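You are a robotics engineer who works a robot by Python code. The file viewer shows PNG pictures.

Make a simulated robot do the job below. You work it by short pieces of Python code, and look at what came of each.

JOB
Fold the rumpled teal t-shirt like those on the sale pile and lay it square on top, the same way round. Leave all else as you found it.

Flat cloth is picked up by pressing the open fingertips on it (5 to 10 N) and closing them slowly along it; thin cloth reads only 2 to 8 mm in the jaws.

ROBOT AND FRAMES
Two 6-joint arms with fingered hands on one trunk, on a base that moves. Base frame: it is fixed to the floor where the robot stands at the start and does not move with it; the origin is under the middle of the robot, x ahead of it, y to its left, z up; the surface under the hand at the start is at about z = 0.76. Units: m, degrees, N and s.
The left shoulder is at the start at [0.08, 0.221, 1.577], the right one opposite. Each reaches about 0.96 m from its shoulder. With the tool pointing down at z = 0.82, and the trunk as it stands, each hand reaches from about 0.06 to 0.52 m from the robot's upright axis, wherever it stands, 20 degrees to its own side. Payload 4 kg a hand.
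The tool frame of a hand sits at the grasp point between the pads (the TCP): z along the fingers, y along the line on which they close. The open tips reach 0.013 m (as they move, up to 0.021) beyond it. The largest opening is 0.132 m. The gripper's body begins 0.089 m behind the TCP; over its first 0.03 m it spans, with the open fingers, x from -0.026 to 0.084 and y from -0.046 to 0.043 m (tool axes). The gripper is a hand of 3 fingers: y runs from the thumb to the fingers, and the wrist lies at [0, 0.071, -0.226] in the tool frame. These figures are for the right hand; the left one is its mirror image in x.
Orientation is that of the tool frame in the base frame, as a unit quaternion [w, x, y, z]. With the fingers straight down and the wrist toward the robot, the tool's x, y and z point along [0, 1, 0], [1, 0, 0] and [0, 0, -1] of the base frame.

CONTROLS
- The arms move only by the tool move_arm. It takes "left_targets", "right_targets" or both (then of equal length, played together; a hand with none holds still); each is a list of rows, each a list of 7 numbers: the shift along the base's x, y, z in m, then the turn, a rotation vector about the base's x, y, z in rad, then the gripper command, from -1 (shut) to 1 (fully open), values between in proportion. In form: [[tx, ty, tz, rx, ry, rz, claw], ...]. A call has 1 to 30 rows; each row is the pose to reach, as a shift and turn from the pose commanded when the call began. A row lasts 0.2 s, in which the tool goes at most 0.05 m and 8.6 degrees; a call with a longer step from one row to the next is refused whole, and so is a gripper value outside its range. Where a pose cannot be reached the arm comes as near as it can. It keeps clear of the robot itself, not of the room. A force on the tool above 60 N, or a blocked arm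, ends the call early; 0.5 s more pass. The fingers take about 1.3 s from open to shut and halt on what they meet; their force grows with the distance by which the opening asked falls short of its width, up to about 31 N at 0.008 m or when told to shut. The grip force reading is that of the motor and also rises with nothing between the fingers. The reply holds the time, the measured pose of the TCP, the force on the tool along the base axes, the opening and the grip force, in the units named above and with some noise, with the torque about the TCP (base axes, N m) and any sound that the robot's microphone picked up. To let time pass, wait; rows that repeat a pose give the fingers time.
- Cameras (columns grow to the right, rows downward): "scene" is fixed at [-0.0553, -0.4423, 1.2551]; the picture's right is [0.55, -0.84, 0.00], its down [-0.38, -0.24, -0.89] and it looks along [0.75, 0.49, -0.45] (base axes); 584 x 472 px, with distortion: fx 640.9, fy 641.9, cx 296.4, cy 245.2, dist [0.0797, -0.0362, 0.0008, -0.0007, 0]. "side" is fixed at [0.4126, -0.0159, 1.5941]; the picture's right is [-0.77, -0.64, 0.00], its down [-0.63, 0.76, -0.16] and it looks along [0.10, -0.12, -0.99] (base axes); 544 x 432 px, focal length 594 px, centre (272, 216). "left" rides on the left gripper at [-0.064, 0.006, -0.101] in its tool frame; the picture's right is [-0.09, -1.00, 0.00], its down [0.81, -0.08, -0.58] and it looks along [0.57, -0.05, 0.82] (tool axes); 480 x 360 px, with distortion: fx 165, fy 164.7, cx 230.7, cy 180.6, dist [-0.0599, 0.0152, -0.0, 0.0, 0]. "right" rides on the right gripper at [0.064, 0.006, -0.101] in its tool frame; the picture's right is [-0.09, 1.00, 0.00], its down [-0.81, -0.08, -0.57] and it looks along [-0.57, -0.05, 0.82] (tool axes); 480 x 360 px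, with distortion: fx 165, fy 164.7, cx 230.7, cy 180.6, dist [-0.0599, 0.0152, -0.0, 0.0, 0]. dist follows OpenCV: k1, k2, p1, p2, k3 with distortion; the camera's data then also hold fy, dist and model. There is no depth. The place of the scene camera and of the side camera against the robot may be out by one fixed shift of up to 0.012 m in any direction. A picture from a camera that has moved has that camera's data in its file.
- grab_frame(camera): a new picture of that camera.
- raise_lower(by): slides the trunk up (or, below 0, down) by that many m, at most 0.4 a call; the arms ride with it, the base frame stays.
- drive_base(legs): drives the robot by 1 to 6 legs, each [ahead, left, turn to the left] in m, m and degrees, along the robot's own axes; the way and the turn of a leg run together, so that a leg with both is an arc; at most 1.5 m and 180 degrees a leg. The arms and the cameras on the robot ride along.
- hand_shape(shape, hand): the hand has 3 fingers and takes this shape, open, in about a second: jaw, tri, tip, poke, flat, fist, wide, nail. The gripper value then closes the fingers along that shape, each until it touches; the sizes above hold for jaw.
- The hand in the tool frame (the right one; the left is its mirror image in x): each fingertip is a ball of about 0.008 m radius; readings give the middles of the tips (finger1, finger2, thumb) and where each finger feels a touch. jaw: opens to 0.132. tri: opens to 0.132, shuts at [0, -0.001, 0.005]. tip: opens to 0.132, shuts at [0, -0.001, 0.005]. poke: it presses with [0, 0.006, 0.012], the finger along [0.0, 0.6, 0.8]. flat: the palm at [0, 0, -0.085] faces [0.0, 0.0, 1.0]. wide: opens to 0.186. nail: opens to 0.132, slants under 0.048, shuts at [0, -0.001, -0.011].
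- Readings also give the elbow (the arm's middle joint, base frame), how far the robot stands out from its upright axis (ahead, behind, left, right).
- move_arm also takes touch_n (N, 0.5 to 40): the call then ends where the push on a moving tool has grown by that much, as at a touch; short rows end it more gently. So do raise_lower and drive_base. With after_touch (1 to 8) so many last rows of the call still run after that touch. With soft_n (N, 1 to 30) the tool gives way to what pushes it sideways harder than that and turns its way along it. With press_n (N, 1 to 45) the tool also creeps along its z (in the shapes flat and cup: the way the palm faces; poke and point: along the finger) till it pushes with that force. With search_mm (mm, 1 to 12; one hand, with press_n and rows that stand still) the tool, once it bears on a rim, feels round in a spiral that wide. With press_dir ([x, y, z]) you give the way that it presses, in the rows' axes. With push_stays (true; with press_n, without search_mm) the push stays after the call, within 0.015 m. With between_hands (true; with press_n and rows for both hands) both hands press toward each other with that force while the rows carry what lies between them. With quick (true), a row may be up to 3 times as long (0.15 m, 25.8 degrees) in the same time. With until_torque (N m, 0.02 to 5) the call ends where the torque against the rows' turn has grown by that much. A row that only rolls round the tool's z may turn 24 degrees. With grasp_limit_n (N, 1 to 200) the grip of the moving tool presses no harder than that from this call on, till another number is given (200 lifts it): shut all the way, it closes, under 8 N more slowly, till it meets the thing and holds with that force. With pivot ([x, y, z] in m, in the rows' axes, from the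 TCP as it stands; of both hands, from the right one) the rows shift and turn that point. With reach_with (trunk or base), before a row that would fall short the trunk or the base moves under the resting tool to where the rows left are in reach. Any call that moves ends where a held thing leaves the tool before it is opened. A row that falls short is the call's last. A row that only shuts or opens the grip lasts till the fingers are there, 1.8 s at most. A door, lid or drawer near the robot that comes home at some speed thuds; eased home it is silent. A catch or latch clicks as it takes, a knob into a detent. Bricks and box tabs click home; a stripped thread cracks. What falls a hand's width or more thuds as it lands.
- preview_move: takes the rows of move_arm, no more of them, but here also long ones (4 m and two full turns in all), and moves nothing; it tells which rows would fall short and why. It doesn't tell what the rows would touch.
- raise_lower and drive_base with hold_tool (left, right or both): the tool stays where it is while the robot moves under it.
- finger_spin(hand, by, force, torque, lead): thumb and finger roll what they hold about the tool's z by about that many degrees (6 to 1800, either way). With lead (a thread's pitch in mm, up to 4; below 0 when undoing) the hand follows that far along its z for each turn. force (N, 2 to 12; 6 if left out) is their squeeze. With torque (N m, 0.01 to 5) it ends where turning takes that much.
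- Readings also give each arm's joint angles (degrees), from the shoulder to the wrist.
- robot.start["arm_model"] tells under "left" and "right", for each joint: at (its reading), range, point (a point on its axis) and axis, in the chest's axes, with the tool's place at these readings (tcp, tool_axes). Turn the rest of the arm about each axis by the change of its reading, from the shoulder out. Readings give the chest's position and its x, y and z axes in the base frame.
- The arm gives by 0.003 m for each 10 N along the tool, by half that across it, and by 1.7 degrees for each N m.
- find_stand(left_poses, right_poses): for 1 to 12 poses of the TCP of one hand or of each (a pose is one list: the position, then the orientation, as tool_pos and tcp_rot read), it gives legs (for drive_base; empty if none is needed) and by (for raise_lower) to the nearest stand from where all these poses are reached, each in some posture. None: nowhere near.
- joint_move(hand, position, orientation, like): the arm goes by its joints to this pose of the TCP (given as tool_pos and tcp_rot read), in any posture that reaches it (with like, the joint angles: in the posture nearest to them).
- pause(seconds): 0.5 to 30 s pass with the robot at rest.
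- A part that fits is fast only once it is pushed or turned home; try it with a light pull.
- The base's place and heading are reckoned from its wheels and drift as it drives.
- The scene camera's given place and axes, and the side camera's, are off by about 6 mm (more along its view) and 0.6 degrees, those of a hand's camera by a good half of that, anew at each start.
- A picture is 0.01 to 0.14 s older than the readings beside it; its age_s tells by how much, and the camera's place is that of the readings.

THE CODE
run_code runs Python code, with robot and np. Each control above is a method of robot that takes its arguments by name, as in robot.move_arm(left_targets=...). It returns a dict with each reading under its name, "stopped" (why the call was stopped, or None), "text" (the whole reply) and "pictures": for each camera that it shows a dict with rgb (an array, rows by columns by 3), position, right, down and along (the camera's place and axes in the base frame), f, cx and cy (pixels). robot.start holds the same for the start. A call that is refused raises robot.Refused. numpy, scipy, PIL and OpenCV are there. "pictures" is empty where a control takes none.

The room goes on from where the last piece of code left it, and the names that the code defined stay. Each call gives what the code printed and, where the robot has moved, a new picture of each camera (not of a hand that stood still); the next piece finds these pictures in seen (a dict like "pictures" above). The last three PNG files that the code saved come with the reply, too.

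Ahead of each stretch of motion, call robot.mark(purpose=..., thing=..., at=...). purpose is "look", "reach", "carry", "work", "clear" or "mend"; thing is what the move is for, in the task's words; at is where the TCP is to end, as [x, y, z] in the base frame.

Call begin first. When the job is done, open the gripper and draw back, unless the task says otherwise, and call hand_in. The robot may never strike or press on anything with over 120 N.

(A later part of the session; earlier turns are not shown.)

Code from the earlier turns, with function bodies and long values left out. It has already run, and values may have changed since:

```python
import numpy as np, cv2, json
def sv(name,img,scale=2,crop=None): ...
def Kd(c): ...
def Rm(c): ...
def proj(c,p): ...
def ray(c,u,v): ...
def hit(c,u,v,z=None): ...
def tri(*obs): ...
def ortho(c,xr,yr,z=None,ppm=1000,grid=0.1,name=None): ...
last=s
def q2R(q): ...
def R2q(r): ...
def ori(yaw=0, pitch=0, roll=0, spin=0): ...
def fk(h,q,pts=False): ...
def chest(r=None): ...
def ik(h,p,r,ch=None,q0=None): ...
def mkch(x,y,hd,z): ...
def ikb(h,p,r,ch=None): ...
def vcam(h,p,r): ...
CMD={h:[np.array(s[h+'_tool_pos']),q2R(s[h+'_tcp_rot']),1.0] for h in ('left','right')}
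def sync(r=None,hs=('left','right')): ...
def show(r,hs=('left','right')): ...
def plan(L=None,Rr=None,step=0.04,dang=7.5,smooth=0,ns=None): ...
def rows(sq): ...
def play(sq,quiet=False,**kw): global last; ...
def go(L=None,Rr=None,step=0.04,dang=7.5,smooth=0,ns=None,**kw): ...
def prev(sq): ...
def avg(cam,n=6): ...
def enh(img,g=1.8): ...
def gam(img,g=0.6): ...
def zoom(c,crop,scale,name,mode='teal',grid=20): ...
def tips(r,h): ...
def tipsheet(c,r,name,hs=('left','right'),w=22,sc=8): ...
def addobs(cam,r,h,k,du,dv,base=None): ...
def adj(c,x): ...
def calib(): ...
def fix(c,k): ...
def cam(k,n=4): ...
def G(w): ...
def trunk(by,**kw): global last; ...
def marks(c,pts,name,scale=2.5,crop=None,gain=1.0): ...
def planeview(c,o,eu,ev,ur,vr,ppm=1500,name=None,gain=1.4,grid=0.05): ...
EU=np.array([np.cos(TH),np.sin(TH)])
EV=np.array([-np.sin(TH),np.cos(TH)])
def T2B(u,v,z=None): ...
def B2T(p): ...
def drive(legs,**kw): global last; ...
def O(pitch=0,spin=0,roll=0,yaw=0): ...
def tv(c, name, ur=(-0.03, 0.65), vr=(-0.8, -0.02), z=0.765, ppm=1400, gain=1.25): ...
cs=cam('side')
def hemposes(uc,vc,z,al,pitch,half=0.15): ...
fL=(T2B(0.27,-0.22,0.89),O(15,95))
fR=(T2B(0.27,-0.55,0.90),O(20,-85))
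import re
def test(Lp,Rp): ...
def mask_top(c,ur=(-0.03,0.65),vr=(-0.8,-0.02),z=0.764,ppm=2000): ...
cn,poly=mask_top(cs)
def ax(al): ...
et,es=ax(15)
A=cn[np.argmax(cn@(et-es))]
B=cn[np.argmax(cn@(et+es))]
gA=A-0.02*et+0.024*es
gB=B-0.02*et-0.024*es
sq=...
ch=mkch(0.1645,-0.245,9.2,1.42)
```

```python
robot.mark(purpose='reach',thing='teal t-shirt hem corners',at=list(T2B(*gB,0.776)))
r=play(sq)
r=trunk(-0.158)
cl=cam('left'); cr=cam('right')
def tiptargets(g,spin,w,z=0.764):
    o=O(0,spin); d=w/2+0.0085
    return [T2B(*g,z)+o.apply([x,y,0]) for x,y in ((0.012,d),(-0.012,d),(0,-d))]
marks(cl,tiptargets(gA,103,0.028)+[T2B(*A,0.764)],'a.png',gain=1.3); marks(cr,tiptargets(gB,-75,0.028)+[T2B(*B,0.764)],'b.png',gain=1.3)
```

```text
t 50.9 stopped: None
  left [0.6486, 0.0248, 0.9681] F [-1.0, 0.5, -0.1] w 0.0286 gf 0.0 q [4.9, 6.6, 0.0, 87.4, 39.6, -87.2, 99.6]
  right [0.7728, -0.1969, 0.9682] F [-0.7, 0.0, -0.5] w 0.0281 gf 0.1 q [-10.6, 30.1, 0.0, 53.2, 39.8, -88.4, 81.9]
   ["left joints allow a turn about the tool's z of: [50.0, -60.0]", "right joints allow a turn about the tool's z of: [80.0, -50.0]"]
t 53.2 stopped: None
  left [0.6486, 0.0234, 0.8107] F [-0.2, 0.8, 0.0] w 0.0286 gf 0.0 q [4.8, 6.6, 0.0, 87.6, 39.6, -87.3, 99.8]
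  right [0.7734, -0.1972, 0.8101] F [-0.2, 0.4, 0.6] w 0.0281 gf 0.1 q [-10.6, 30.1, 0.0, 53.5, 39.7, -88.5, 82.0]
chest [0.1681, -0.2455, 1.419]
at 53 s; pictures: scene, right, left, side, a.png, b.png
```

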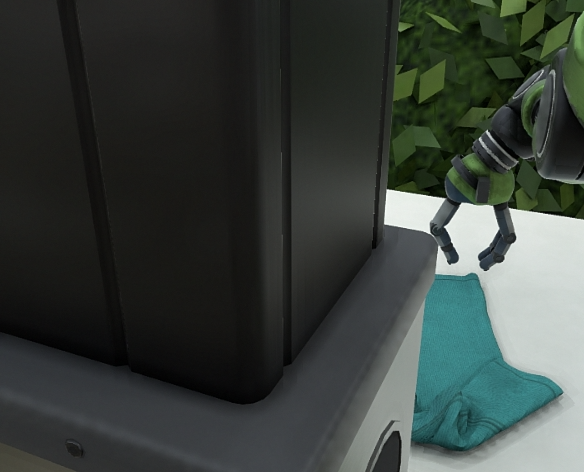

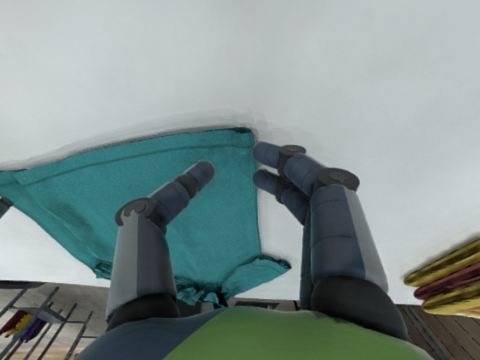

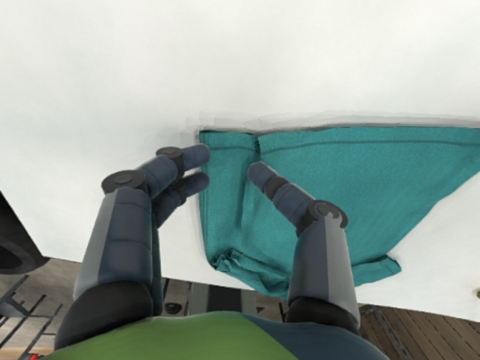

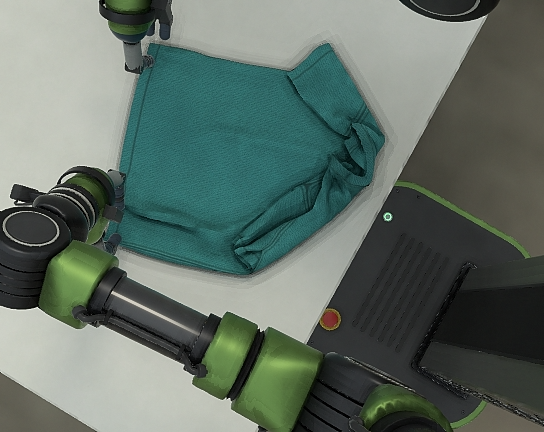

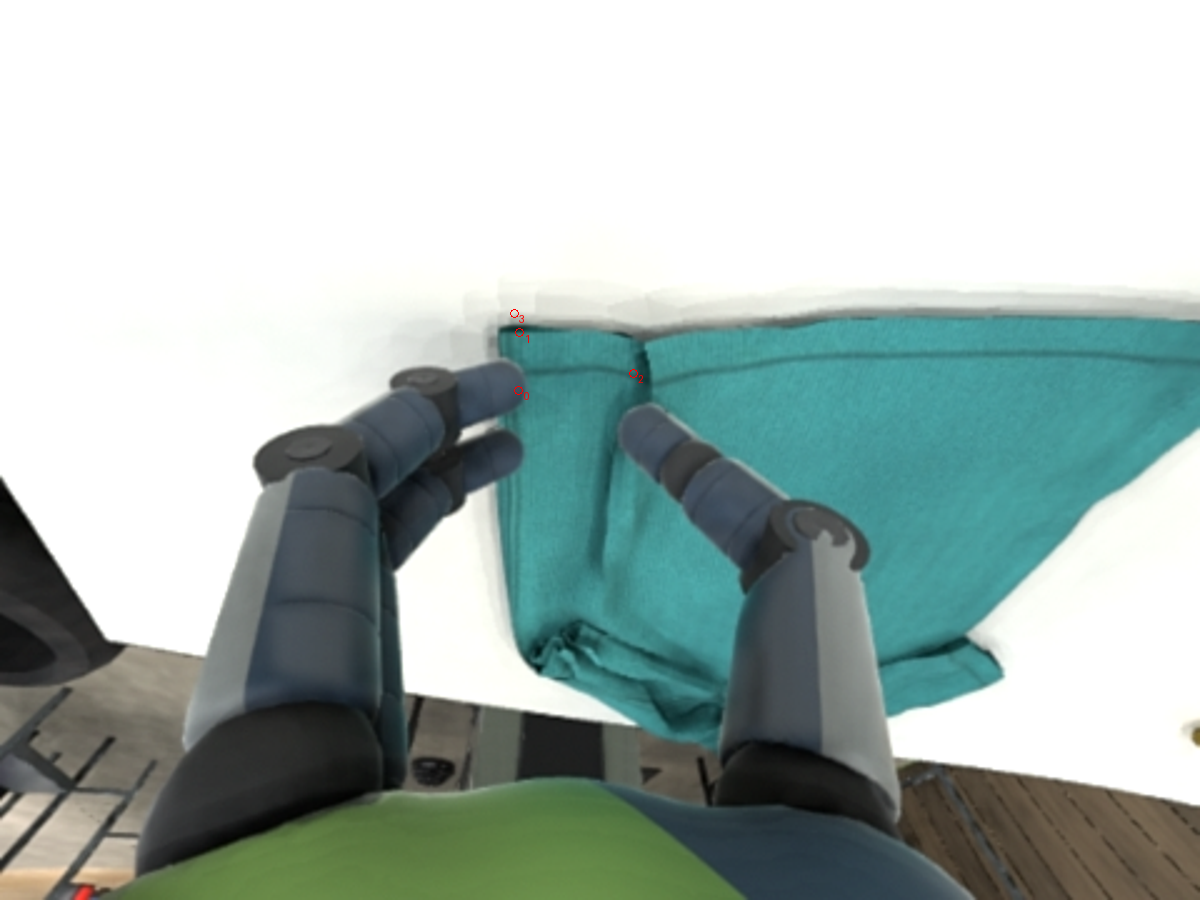

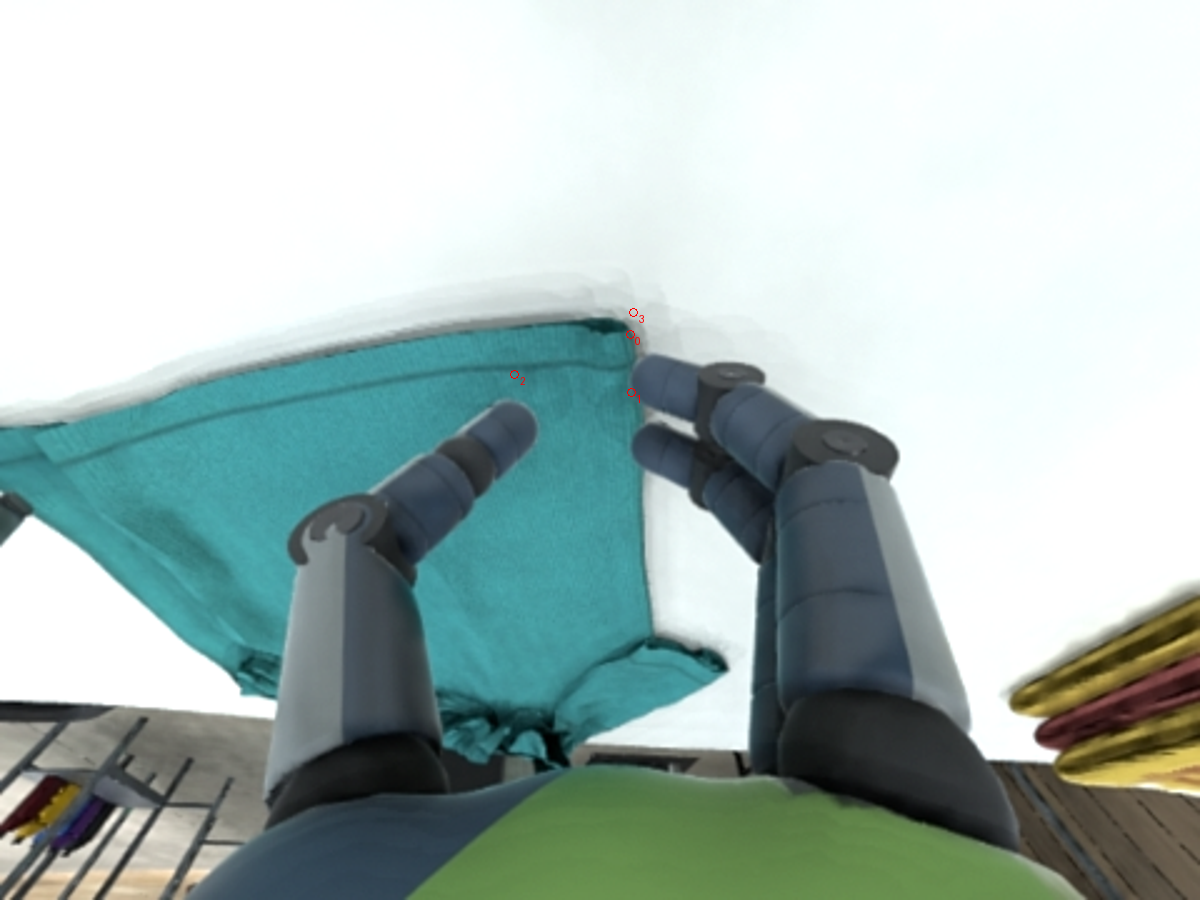

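```python
gA2=gA-0.005*et-0.004*es; gB2=gB-0.005*et-0.002*es
r=go(L=[(T2B(*gA2,0.779),O(0,103),None)],Rr=[(T2B(*gB2,0.779),O(0,-75),None)],step=0.012)
robot.mark(purpose='work',thing='teal t-shirt hem corners: pinch',at=list(T2B(*gB2,0.774)))
r=go(L=[(None,None,None),(None,None,-1),(None,None,-1)],Rr=[(None,None,None),(None,None,-1),(None,None,-1)],ns=[1,5,2],press_n=6)
print(r['left_fingertips'],r['right_fingertips'])
cl=cam('left'); cr=cam('right')
marks(cl,[],'a.png',5,(130,80,330,260),gain=1.4); marks(cr,[],'b.png',5,(130,80,330,260),gain=1.4)
```

```text
t 55.1 stopped: None
  left [0.6394, 0.0258, 0.7789] F [-0.4, 0.1, -0.2] w 0.0286 gf 0.0 q [5.3, 5.4, 0.0, 83.5, 39.8, -83.7, 95.4]
  right [0.768, -0.1973, 0.7785] F [0.6, 0.8, 1.1] w 0.0281 gf 0.0 q [-10.8, 30.5, 0.0, 47.2, 40.1, -83.6, 78.0]
   ["left joints allow a turn about the tool's z of: [60.0, -60.0]", "right joints allow a turn about the tool's z of: [80.0, -30.0]"]
  [left off by 0.0064]
  [right off by 0.0074]
t 59.0 stopped: None
  left [0.639, 0.0245, 0.7728] F [-1.2, 0.3, 6.4] w 0.0085 gf 31.6 q [5.3, 5.8, 0.0, 82.0, 39.8, -82.7, 94.7]
  right [0.7664, -0.1962, 0.7718] F [0.1, -1.4, 5.1] w 0.0086 gf 30.8 q [-10.8, 31.4, 0.0, 44.4, 40.3, -82.2, 76.9]
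   ["left joints allow a turn about the tool's z of: [60.0, -60.0]", "right joints allow a turn about the tool's z of: [80.0, -30.0]"]
[[-0.0119, 0.0062, 0.0014], [0.0118, 0.0076, 0.003], [-0.0002, -0.0042, 0.0001]] [[0.0122, 0.0062, 0.0027], [-0.0118, 0.0053, 0.0018], [-0.0006, -0.0049, -0.0007]]
at 59 s; pictures: scene, right, left, side, a.png, b.png
```

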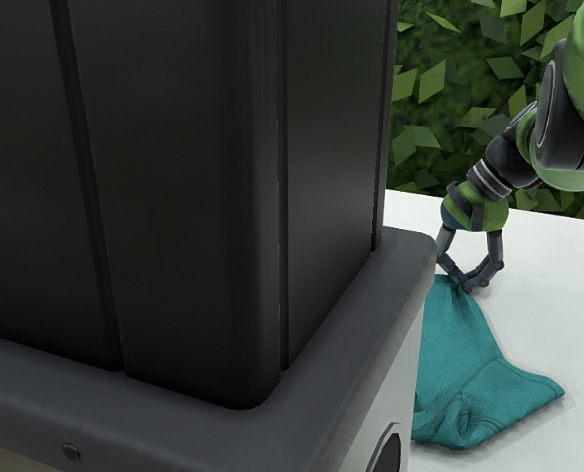

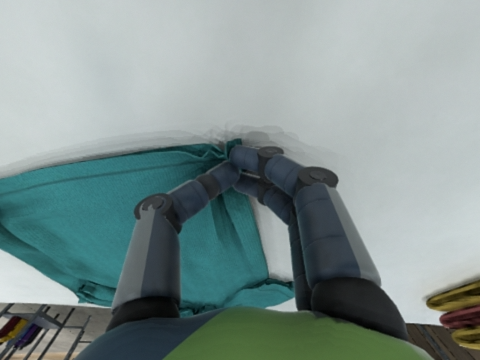

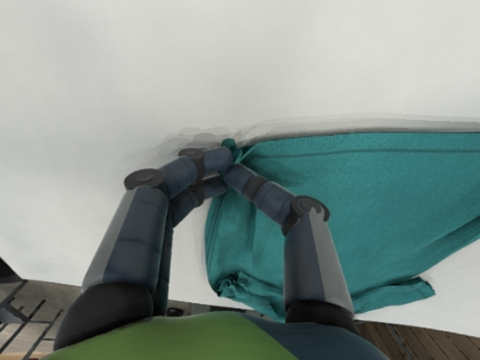

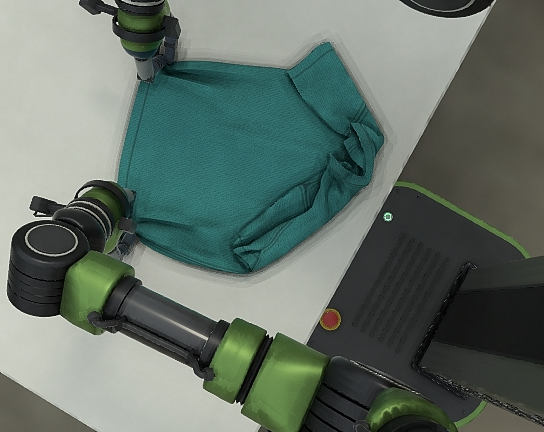

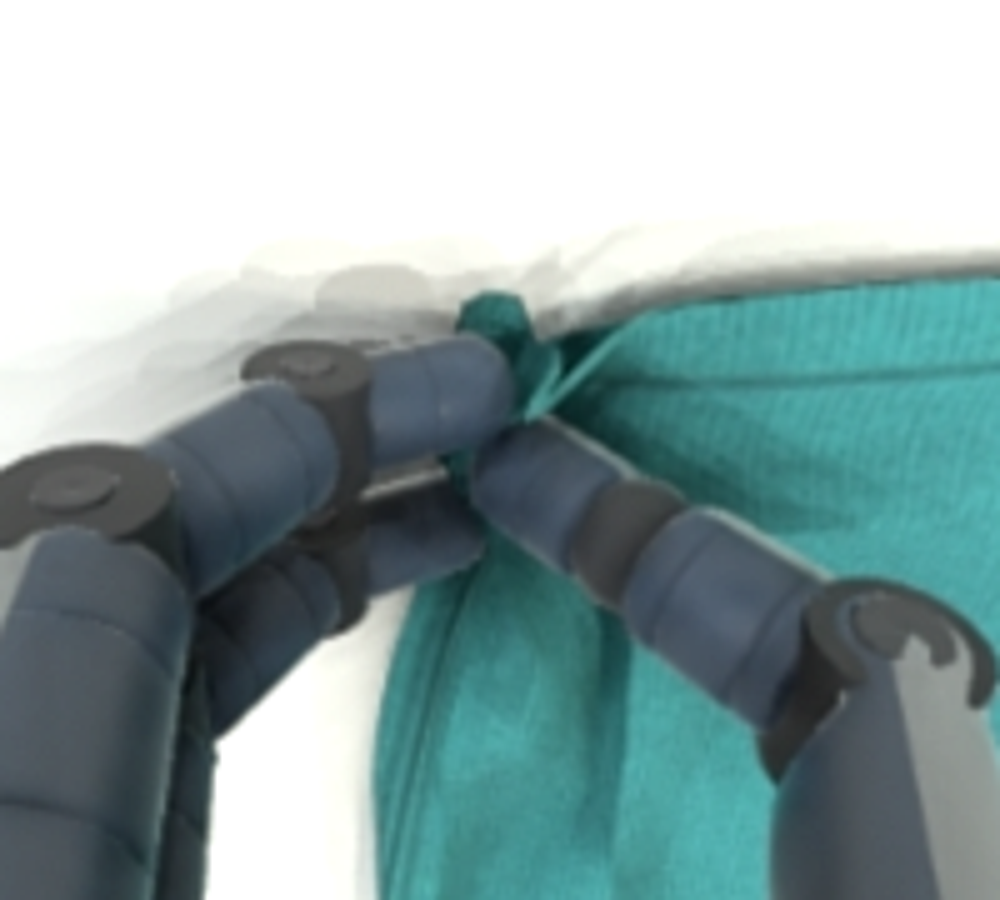

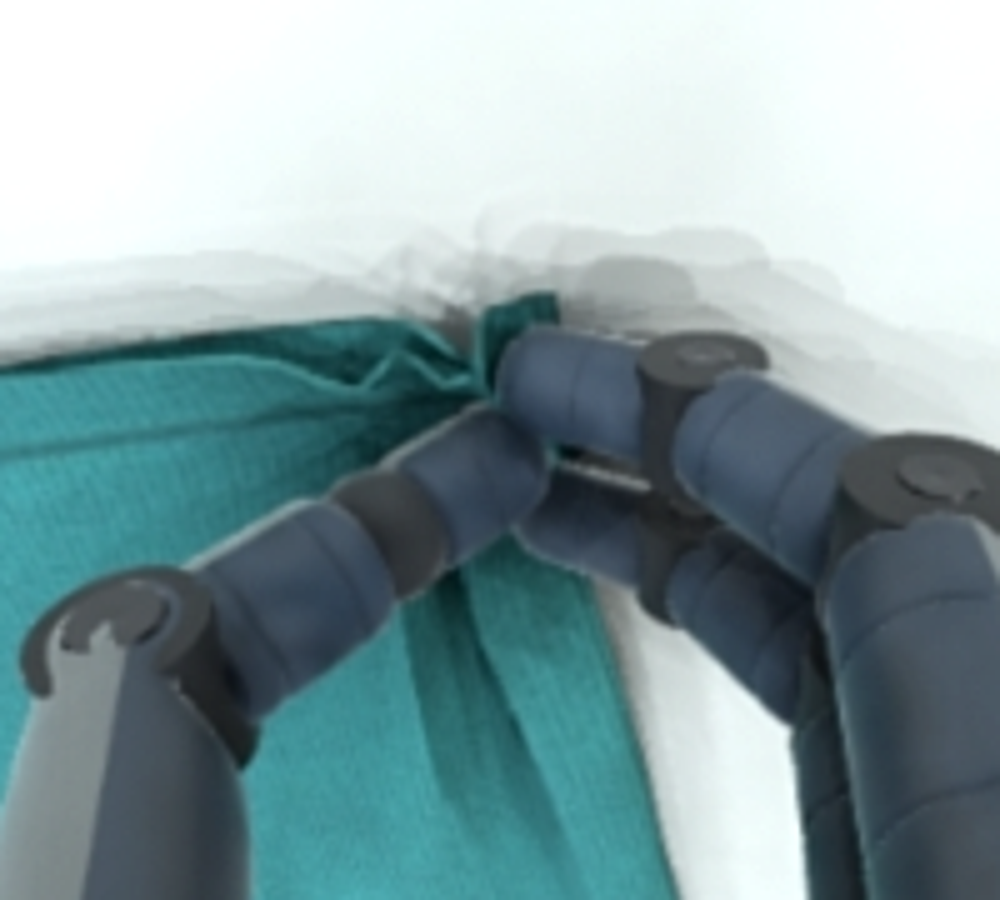

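```python
def hem(uc,vc,z,al,pitch,half=0.131,g=-1):
    et,es=ax(al); c=np.array([uc,vc])
    return (T2B(*(c-half*es),z),O(pitch,90,yaw=al),g),(T2B(*(c+half*es),z),O(pitch,-90,yaw=al),g)
W=[hem(0.335,-0.372,0.83,19,5,0.129),hem(0.31,-0.385,0.97,22,30),hem(0.32,-0.39,1.07,25,55)]
sq=plan(L=[w[0] for w in W],Rr=[w[1] for w in W],step=0.03,smooth=2); prev(sq)
```

```text
11 rows; every row is in reach
left fingertips at the last pose, as now bent (base frame): [[0.614, 0.005, 1.076], [0.603, -0.002, 1.056], [0.613, -0.009, 1.068]]
right fingertips at the last pose, as now bent (base frame): [[0.772, -0.222, 1.077], [0.76, -0.229, 1.058], [0.758, -0.219, 1.069]]
at 59 s; pictures: scene, side
```

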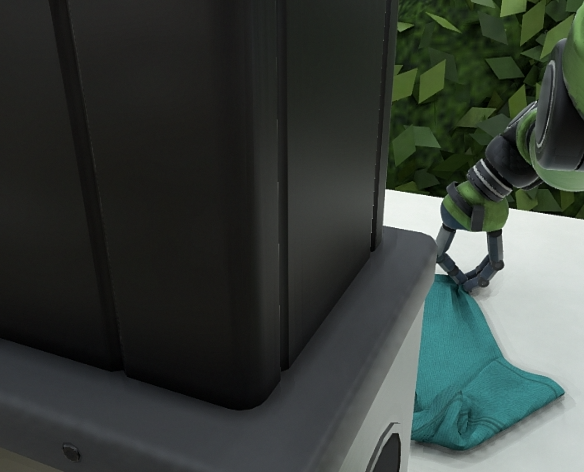

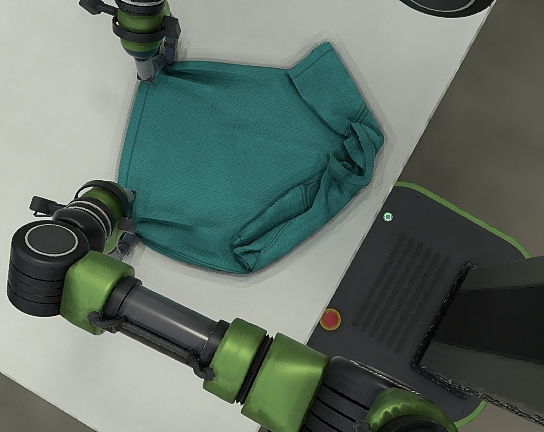

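```python
print(last['time'],last['left_tool_pos'],last['right_tool_pos'],CMD['left'][0],CMD['right'][0])
robot.mark(purpose='work',thing='teal t-shirt: hang it by the hem',at=list(T2B(0.375,-0.509,1.228)))
r=play(sq)
if not r['stopped']:
    r=trunk(0.158)
cl=cam('left'); cr=cam('right'); cs=cam('side'); cc=cam('scene')
marks(cl,[],'a.png',gain=1.3); marks(cr,[],'b.png',gain=1.3)
```

```text
59.0 [0.639, 0.0245, 0.7728] [0.7664, -0.1962, 0.7718] [0.639  0.0245 0.7728] [ 0.7664 -0.1962  0.7718]
t 61.8 stopped: None
  left [0.6108, -0.0045, 1.067] F [0.9, 0.1, -0.2] w 0.0077 gf 31.2 q [-20.0, -20.8, 0.0, 141.8, -0.2, -57.4, 114.5]
  right [0.7591, -0.2211, 1.0678] F [0.4, 0.3, -0.2] w 0.0064 gf 31.1 q [-0.7, 3.8, 0.0, 118.1, 58.0, -88.3, 61.0]
   ["left joints allow a turn about the tool's z of: [70.0, -30.0]", "right joints allow a turn about the tool's z of: [90.0, -60.0]"]
t 64.6 stopped: None
  left [0.6101, -0.0062, 1.2243] F [0.9, -1.3, -0.3] w 0.0077 gf 30.8 q [-19.9, -21.1, 0.0, 141.6, -0.1, -56.8, 114.3]
  right [0.7594, -0.2215, 1.2251] F [-0.6, 1.2, -1.1] w 0.0064 gf 31.4 q [-0.7, 3.7, 0.0, 117.9, 58.0, -88.2, 60.8]
chest [0.165, -0.2451, 1.5775]
at 69 s; pictures: scene, right, left, side, a.png, b.png
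```

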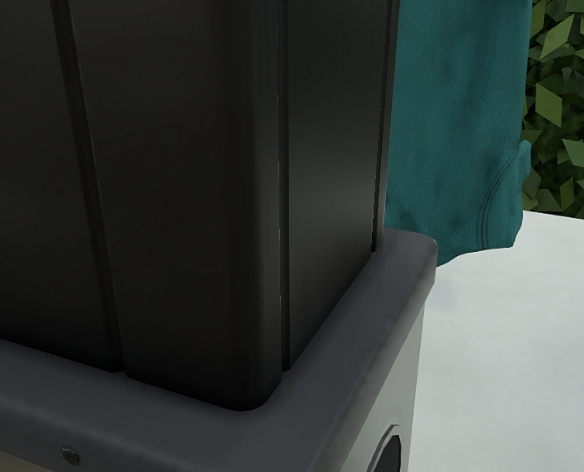

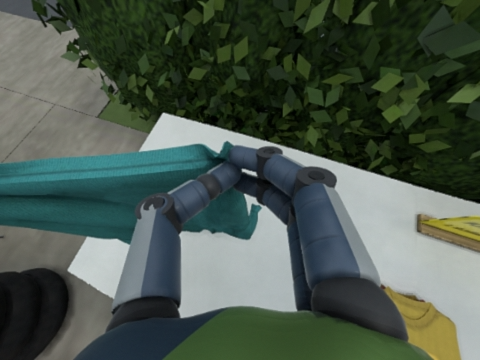

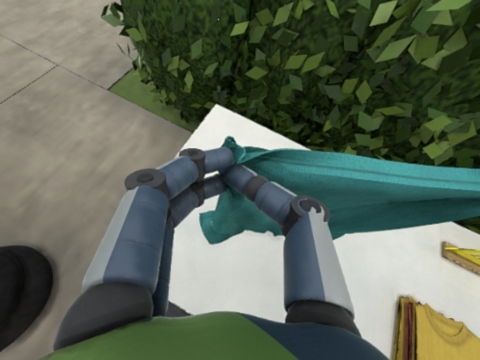

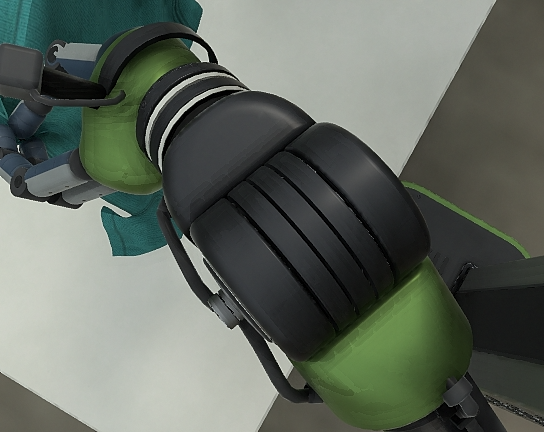

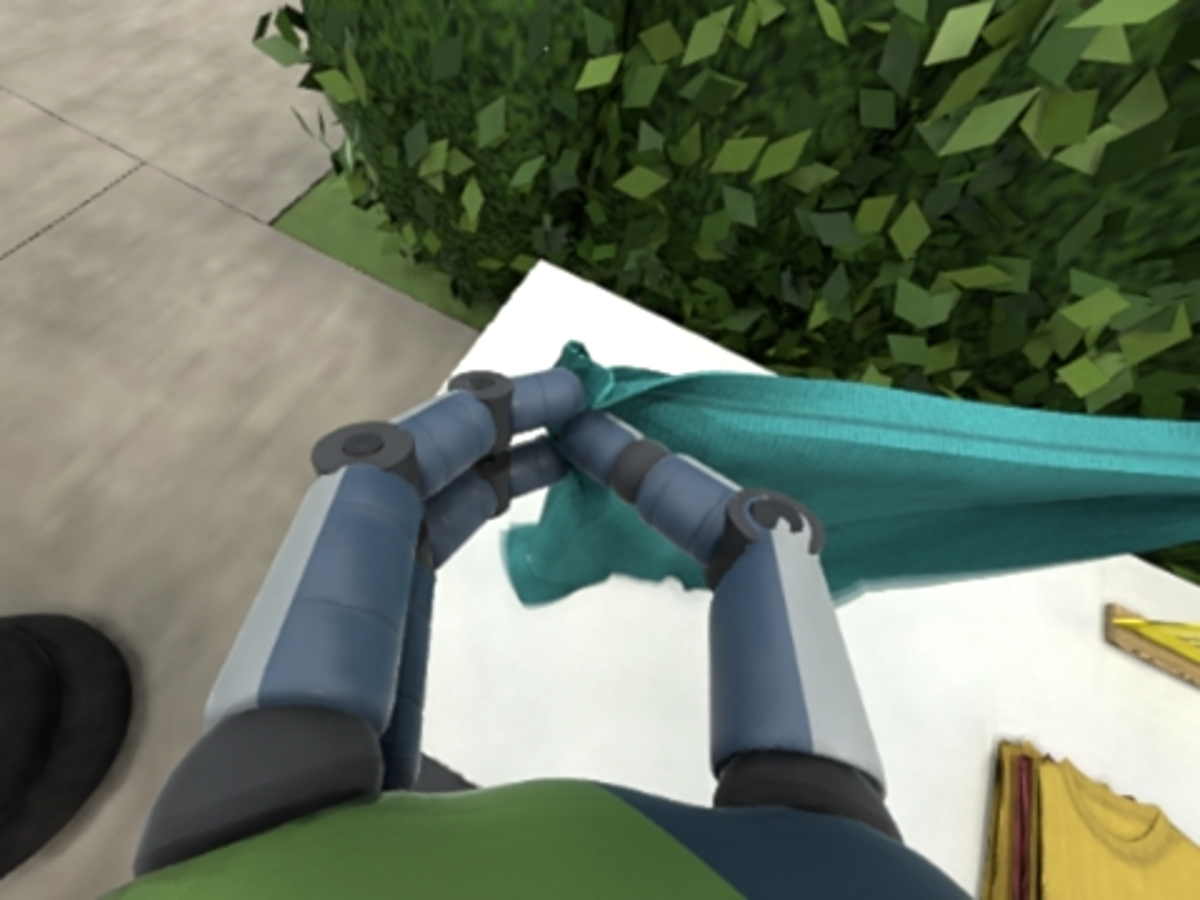

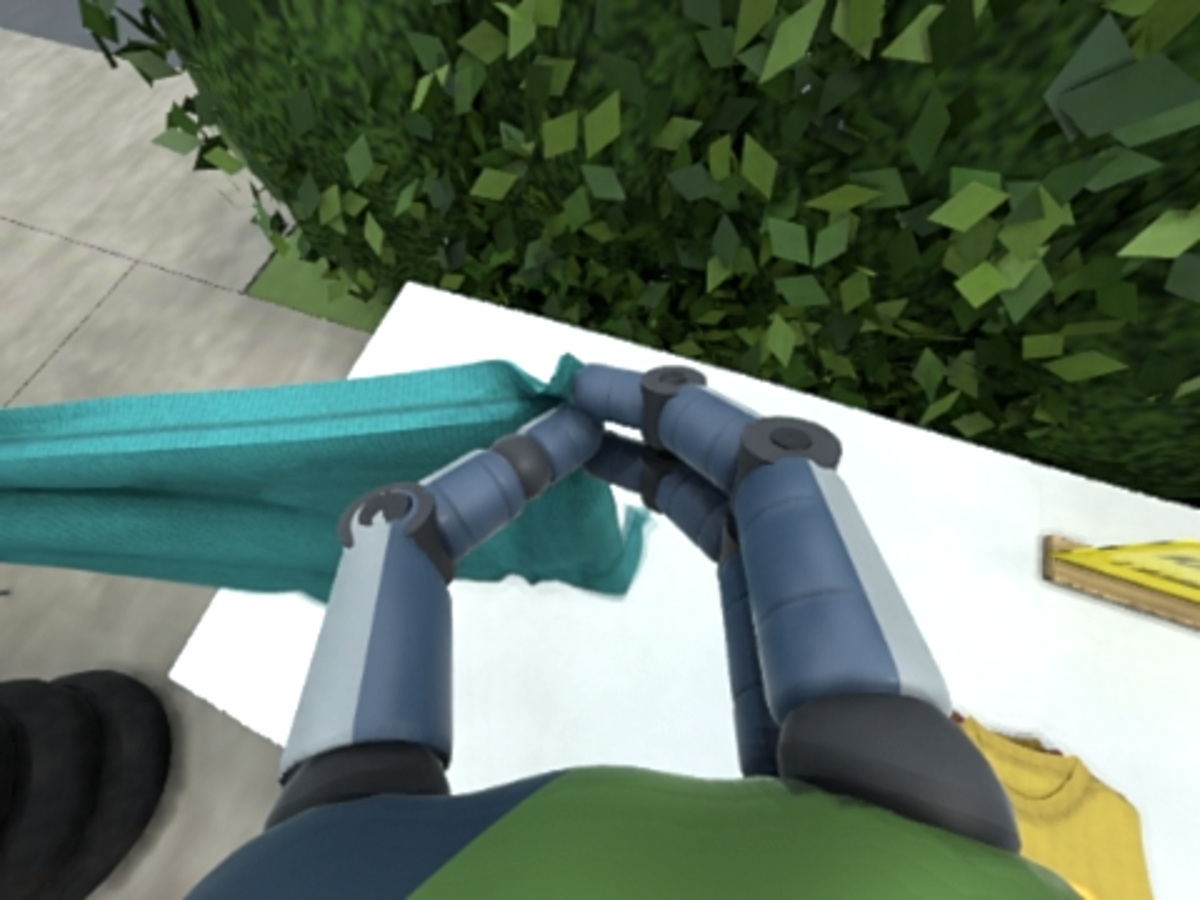

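```python
AL=38; et,es=ax(AL); LD=np.array([0.045,-0.575])
def stage(tr,z,pt,half=0.131): c=LD+tr*et; return hem(c[0],c[1],z,AL,pt,half)
def chk(w,ub,vb,zc,hd=9.2):
    b=T2B(ub,vb); ch=mkch(b[0],b[1],hd,zc)
    return ik('left',w[0][0],w[0][1],ch),ik('right',w[1][0],w[1][1],ch)
print('hover',chk(stage(0,1.225,55),-0.42,-0.50,1.578))
print('hover',chk(stage(0,1.225,50),-0.45,-0.52,1.578))
print('b',chk(stage(0.26,0.92,40),-0.42,-0.50,1.518))
print('b',chk(stage(0.24,0.94,45),-0.45,-0.52,1.518))
print('c',chk(stage(0.26,0.92,40),-0.215,-0.40,1.518))
print('d',chk(stage(0.26,0.92,40),-0.215,-0.40,1.418))
for pt in (10,20,30): print('e',pt,chk(stage(0.48,0.785,pt),-0.215,-0.40,1.418))
```

```text
hover ((array([-64., -11.,   0., 133., -50., -80., 161.]), 0.0), (array([  18.,    6.,    0.,  115.,   73., -113.,   49.]), 0.0))
hover ((array([-54., -10.,   0., 136., -39., -78., 155.]), 0.0), (array([  13.,   12.,    0.,  111.,   68., -112.,   54.]), 0.0))
b ((array([-10.,  -3.,   0.,  91.,   6., -34., 120.]), 0.0), (array([ -7.,  49.,   0.,  12.,  59., -66.,  16.]), 17.9))
b ((array([-10.,  -3.,   0.,  92.,   2., -32., 120.]), 0.0), (array([ -7.,  49.,   0.,  12.,  63., -66.,  12.]), 16.6))
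c ((array([-44., -24.,   0., 110., -33., -43., 172.]), 11.5), (array([  5.,   4.,   0.,  83.,  54., -94.,  31.]), 0.0))
d ((array([-48., -25.,   0., 126., -32., -57., 168.]), 0.0), (array([   5.,    4.,    0.,  100.,   56., -103.,   45.]), 0.0))
e 10 ((array([  6.,   4.,   0.,  86.,  32., -62., 111.]), 0.0), (array([-15.,  51.,   0.,  12.,  42., -68.,  45.]), 52.2))
e 20 ((array([  3.,  -1.,   0.,  89.,  27., -53., 109.]), 0.0), (array([-14.,  50.,   0.,  12.,  47., -66.,  37.]), 36.5))
e 30 ((array([ -1.,  -5.,   0.,  91.,  22., -42., 108.]), 0.0), (array([-12.,  48.,   0.,  12.,  54., -63.,  26.]), 24.7))
at 69 s; pictures: none, as the robot has not moved
```

```python
AL=28; et,es=ax(AL); LD=np.array([0.02,-0.54])
def stage(tr,z,pt,half=0.131,yl=None,yr=None):
    c=LD+tr*et
    return (T2B(*(c-half*es),z),O(pt,90,yaw=AL if yl is None else yl),-1),(T2B(*(c+half*es),z),O(pt,-90,yaw=AL if yr is None else yr),-1)
print('hover',chk(stage(0,1.225,55),-0.44,-0.50,1.578))
print('b',chk(stage(0.24,0.94,45,yr=20),-0.44,-0.50,1.518))
print('c',chk(stage(0.24,0.94,45,yr=20),-0.215,-0.42,1.518))
print('d',chk(stage(0.24,0.94,45,yr=20),-0.215,-0.42,1.40))
for pt in (10,20,30): print('e',pt,chk(stage(0.48,0.785,pt,yr=15),-0.215,-0.42,1.40))
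print(LD+0.48*et, LD+0.09*et)
```

```text
hover ((array([-53., -22.,   0., 142., -36., -66., 148.]), 0.0), (array([  14.,   -3.,    0.,  125.,   67., -102.,   55.]), 0.0))
b ((array([ -6.,  -3.,   0.,  92.,  22., -35.,  96.]), 0.0), (array([ -7.,  28.,   0.,  50.,  59., -62.,  37.]), 0.0))
c ((array([-43., -30.,   0., 114., -34., -33., 164.]), 0.0), (array([  3., -11.,   0.,  99.,  56., -76.,  41.]), 0.0))
d ((array([-43., -31.,   0., 134., -24., -50., 150.]), 0.0), (array([  3., -10.,   0., 118.,  54., -88.,  57.]), 0.0))
e 10 ((array([  6.,  11.,   0.,  80.,  36., -69., 102.]), 0.0), (array([-13.,  52.,   0.,  12.,  46., -61.,  61.]), 23.9))
e 20 ((array([  4.,   6.,   0.,  85.,  33., -60.,  98.]), 0.0), (array([-13.,  50.,   0.,  12.,  51., -57.,  52.]), 4.4))
e 30 ((array([  2.,   1.,   0.,  88.,  32., -50.,  93.]), 0.0), (array([-12.,  37.,   0.,  35.,  52., -58.,  52.]), 0.0))
[ 0.44381484 -0.31465365] [ 0.09946528 -0.49774756]
at 69 s; pictures: none, as the robot has not moved
```

```python
robot.mark(purpose='carry',thing='teal t-shirt',at=list(T2B(0.08,-0.655,1.225)))
r=drive([[-0.225,-0.055,0]])
w=stage(0,1.225,55)
sq=plan(L=[w[0]],Rr=[w[1]],step=0.02); prev(sq)
cl=cam('left',1); cr=cam('right',1); cs=cam('side',1); cc=cam('scene',1)
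marks(cl,[],'a.png',5,(130,100,370,280),gain=1.4); marks(cr,[],'b.png',5,(90,100,330,280),gain=1.4)
```

```text
t 72.2 stopped: None
  left [0.3963, -0.0985, 1.227] F [0.8, -0.5, -0.2] w 0.0077 gf 31.0 q [-20.0, -21.2, 0.0, 141.7, -0.1, -56.9, 114.4]
  right [0.5457, -0.3142, 1.2265] F [-0.8, 0.1, -0.4] w 0.0064 gf 31.2 q [-0.7, 3.6, 0.0, 118.1, 58.0, -88.2, 60.9]
base [-0.0494, -0.3378, 9.2] T [-0.443 -0.483] chest [-0.0501, -0.3377, 1.5775]
7 rows; every row is in reach
left fingertips at the last pose, as now bent (base frame): [[0.34, -0.199, 1.232], [0.33, -0.207, 1.212], [0.341, -0.213, 1.223]]
right fingertips at the last pose, as now bent (base frame): [[0.508, -0.415, 1.232], [0.498, -0.423, 1.212], [0.495, -0.414, 1.224]]
at 74 s; pictures: scene, right, left, side, a.png, b.png
```

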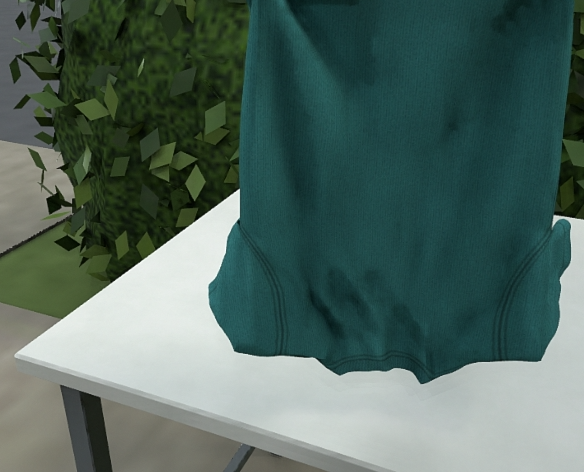

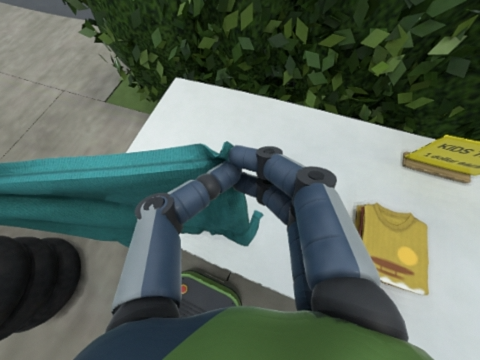

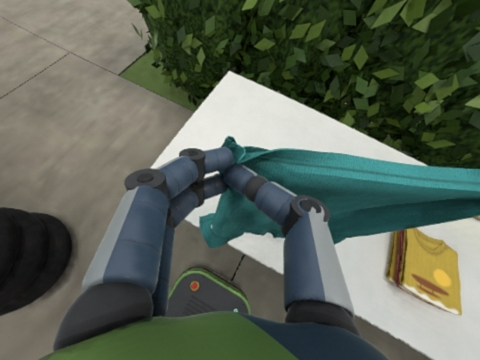

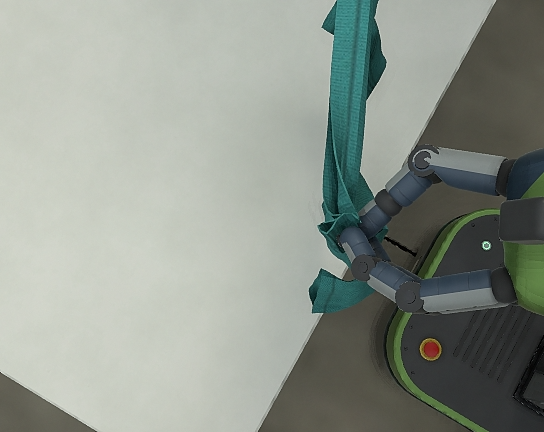

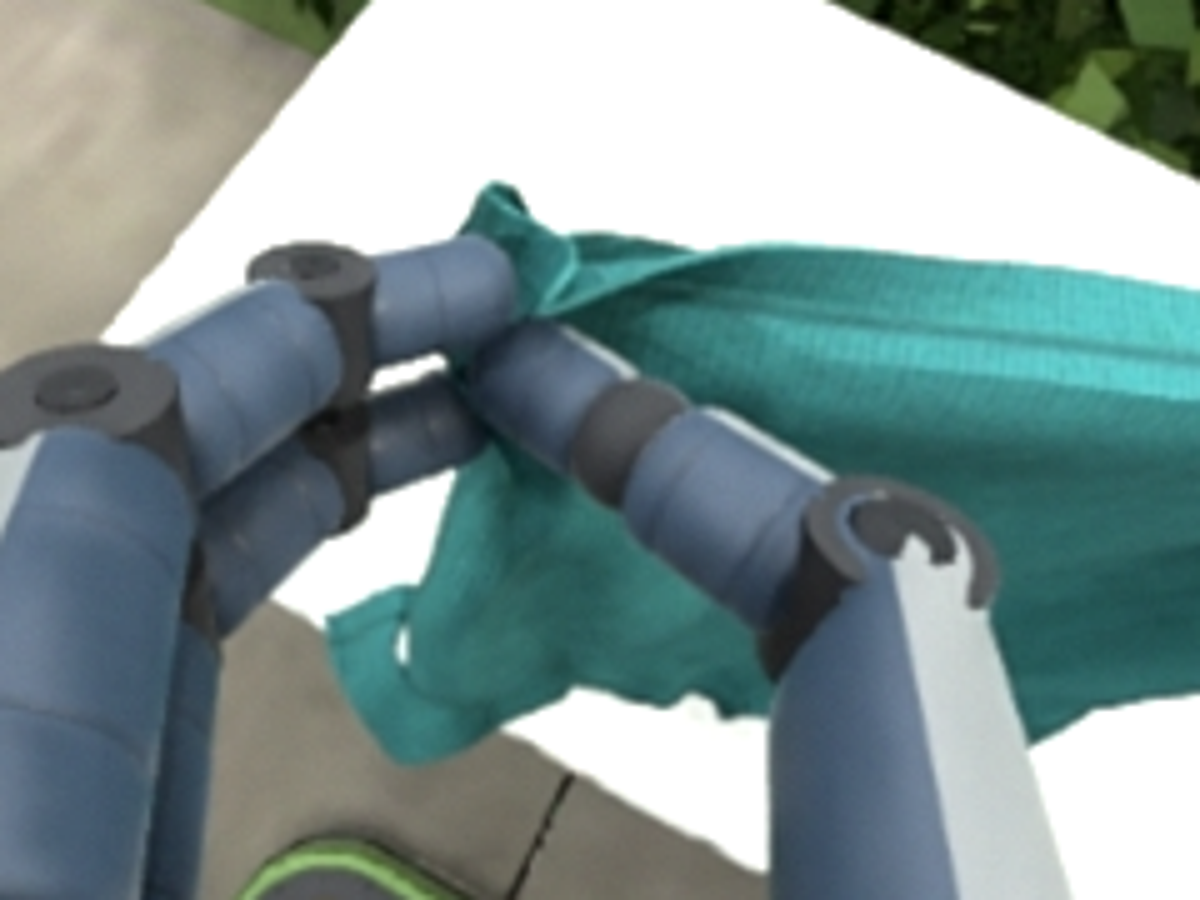

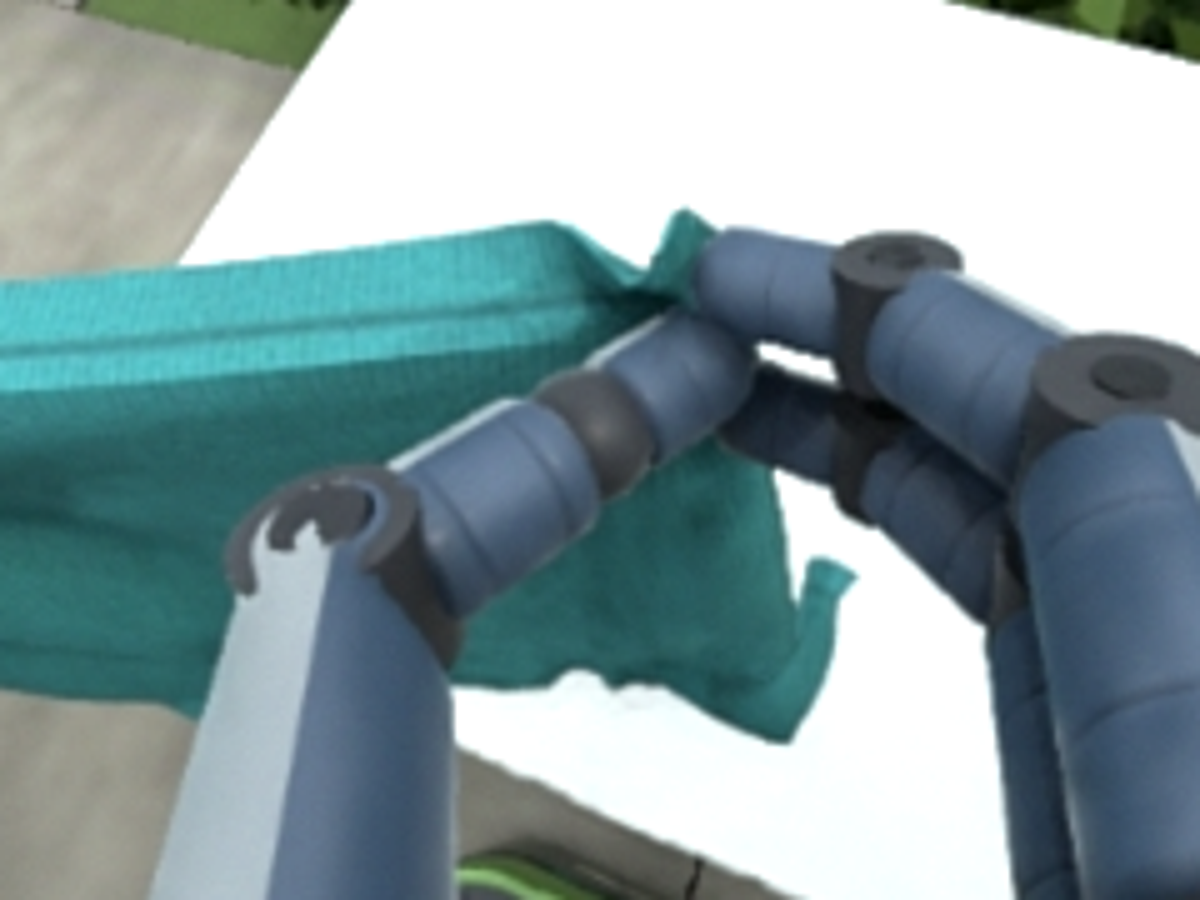

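```python
pL,pR=np.array(last['left_tool_pos']),np.array(last['right_tool_pos'])
eu=pR-pL; eu[2]=0; eu/=np.linalg.norm(eu); en=np.array([-eu[1],eu[0],0]); pc=(pL+pR)/2
planeview(cc,pc,eu,np.array([0,0,1.]),(-0.25,0.25),(-0.47,-0.03),ppm=2000,name='a.png',gain=1.8)
zoom(cs,(290,0,410,330),4,'b.png')
def loc(p): d=np.array(p)-pc; return np.round([d@eu,d@en,d[2]],3)
for a,b in (((196,225),(314,312)),((207,217),(309,290)),((196,225),(309,290)),((207,217),(321,270))):
    p,e=tri((cl,*a),(cs,*b)); print('L',loc(p),e)
for a,b in (((261,215),(323,28)),((252,212),(323,28)),((247,248),(386,62))):
    p,e=tri((cr,*a),(cs,*b)); print('R',loc(p),e)
p,e=tri((cr,247,248),(cc,541,360)); print('Rsh',loc(p),e)
p,e=tri((cr,259,214),(cc,567,220)); print('Rtip',loc(p),e)
p,e=tri((cl,212,252),(cc,235,351)); print('Lsh',loc(p),e)
p,e=tri((cl,212,252),(cc,209,288)); print('Lsh',loc(p),e)
```

```text
L [-0.191 -0.004 -0.352] [0.01, 0.01]
L [-0.164  0.011 -0.314] [0.0051, 0.0051]
L [-0.174  0.    -0.268] [0.021, 0.021]
L [-0.152  0.003 -0.215] [0.0112, 0.0112]
R [ 0.192  0.019 -0.369] [0.0007, 0.0007]
R [ 0.165  0.022 -0.316] [0.0001, 0.0001]
R [ 0.145 -0.066 -0.354] [0.0003, 0.0003]
Rsh [ 0.145 -0.065 -0.357] [0.0003, 0.0003]
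Rtip [ 0.175  0.004 -0.241] [0.0003, 0.0003]
Lsh [-0.149 -0.075 -0.336] [0.0006, 0.0006]
Lsh [-0.158 -0.071 -0.268] [0.0118, 0.0118]
at 74 s; pictures: a.png, b.png
```

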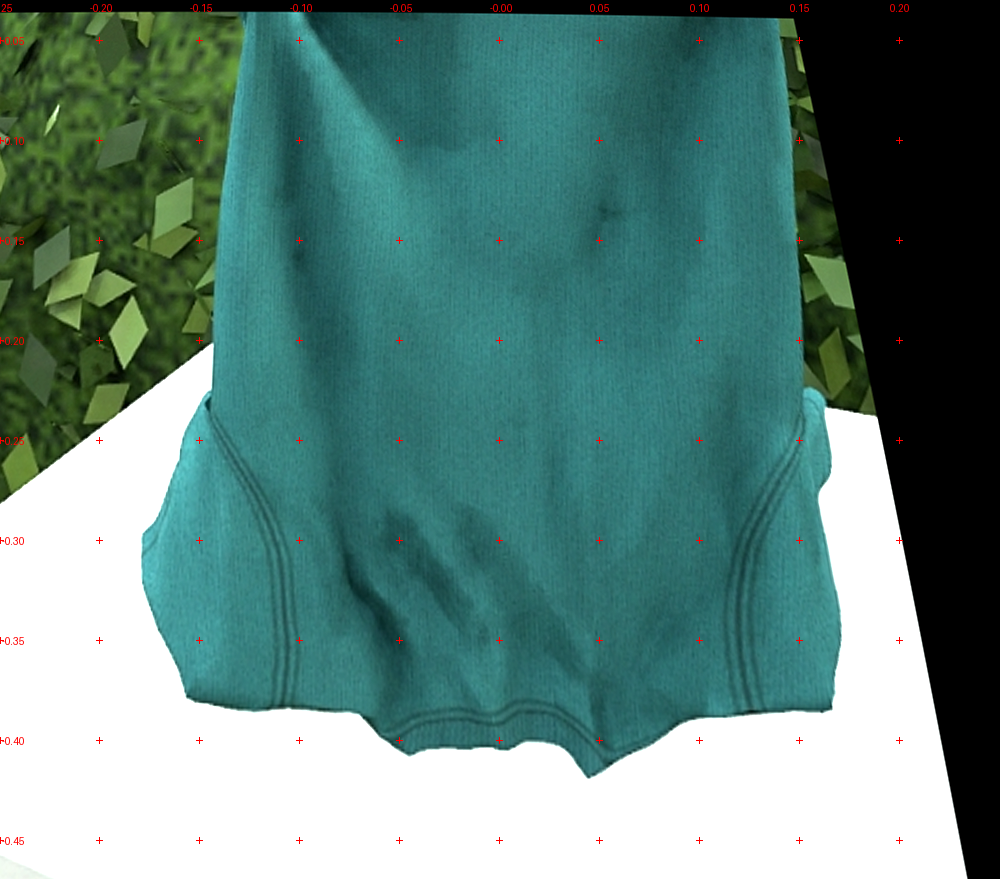

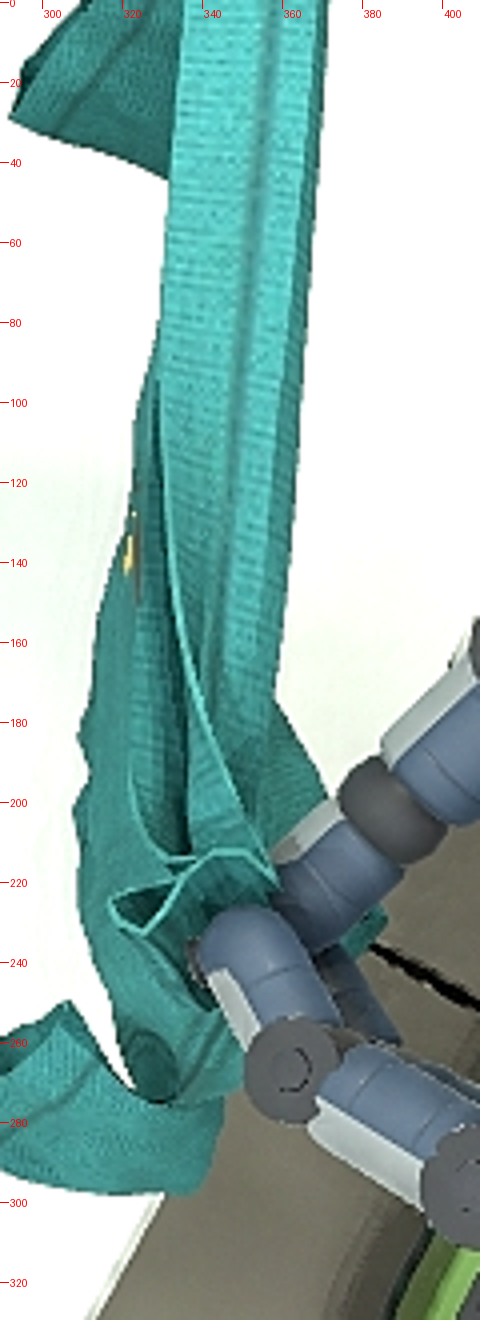

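```python
AL=30; et,es=ax(AL); LD=np.array([0.085,-0.52])
w0=stage(0,1.222,55); w1=stage(0.20,0.965,48,yr=20)
print(chk(w0,-0.443,-0.483,1.578),chk(w1,-0.443,-0.483,1.528))
print('c',chk(w1,-0.19,-0.42,1.528),'d',chk(w1,-0.19,-0.42,1.40))
for pt in (15,25): print('e',pt,chk(stage(0.44,0.785,pt,yr=15),-0.19,-0.42,1.40))
robot.mark(purpose='work',thing='teal t-shirt: lay it out face down',at=list(w1[1][0]))
r=go(L=[w0[0]],Rr=[w0[1]],step=0.015)
r=trunk(-0.05)
sq=plan(L=[w1[0]],Rr=[w1[1]],step=0.022); prev(sq)
```

```text
((array([-42., -14.,   0., 135., -27., -63., 140.]), 0.0), (array([  11.,    8.,    0.,  112.,   66., -101.,   53.]), 0.0)) ((array([ -9.,   0.,   0.,  90.,  14., -32., 104.]), 0.0), (array([ -6.,  34.,   0.,  41.,  63., -60.,  30.]), 0.0))
c ((array([-46., -31.,   0., 115., -43., -37., 172.]), 0.0), (array([  2., -11.,   0., 101.,  58., -74.,  40.]), 0.0)) d ((array([-46., -31.,   0., 137., -30., -54., 154.]), 0.0), (array([  2.,  -9.,   0., 121.,  55., -86.,  58.]), 0.0))
e 15 ((array([  7.,   7.,   0.,  84.,  34., -65., 101.]), 0.0), (array([-14.,  51.,   0.,  12.,  49., -57.,  58.]), 17.1))
e 25 ((array([  5.,   2.,   0.,  88.,  32., -55.,  97.]), 0.0), (array([-14.,  46.,   0.,  19.,  53., -55.,  51.]), 0.0))
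t 76.3 stopped: None
  left [0.3955, -0.1828, 1.2191] F [0.5, -0.4, -0.6] w 0.0074 gf 30.6 q [-42.9, -14.7, 0.0, 135.8, -28.2, -63.2, 141.3]
  right [0.562, -0.3833, 1.2203] F [-1.0, 0.2, -1.0] w 0.0064 gf 30.7 q [11.2, 7.2, 0.0, 113.2, 65.9, -100.9, 53.1]
   ["left joints allow a turn about the tool's z of: [70.0, -20.0]", "right joints allow a turn about the tool's z of: [110.0, -30.0]"]
t 77.7 stopped: None
  left [0.3958, -0.1823, 1.1697] F [1.2, -0.3, -0.7] w 0.0074 gf 31.6 q [-42.9, -14.7, 0.0, 135.9, -28.1, -63.2, 141.2]
  right [0.5635, -0.3842, 1.1701] F [-0.5, 0.7, 0.1] w 0.0064 gf 31.3 q [11.4, 7.3, 0.0, 113.0, 66.3, -101.2, 52.7]
chest [-0.045, -0.3361, 1.5279]
13 rows; every row is in reach
left fingertips at the last pose, as now bent (base frame): [[0.548, -0.043, 0.972], [0.536, -0.052, 0.954], [0.548, -0.057, 0.965]]
right fingertips at the last pose, as now bent (base frame): [[0.724, -0.253, 0.973], [0.711, -0.261, 0.955], [0.711, -0.25, 0.966]]
at 78 s; pictures: scene, right, left, side
```

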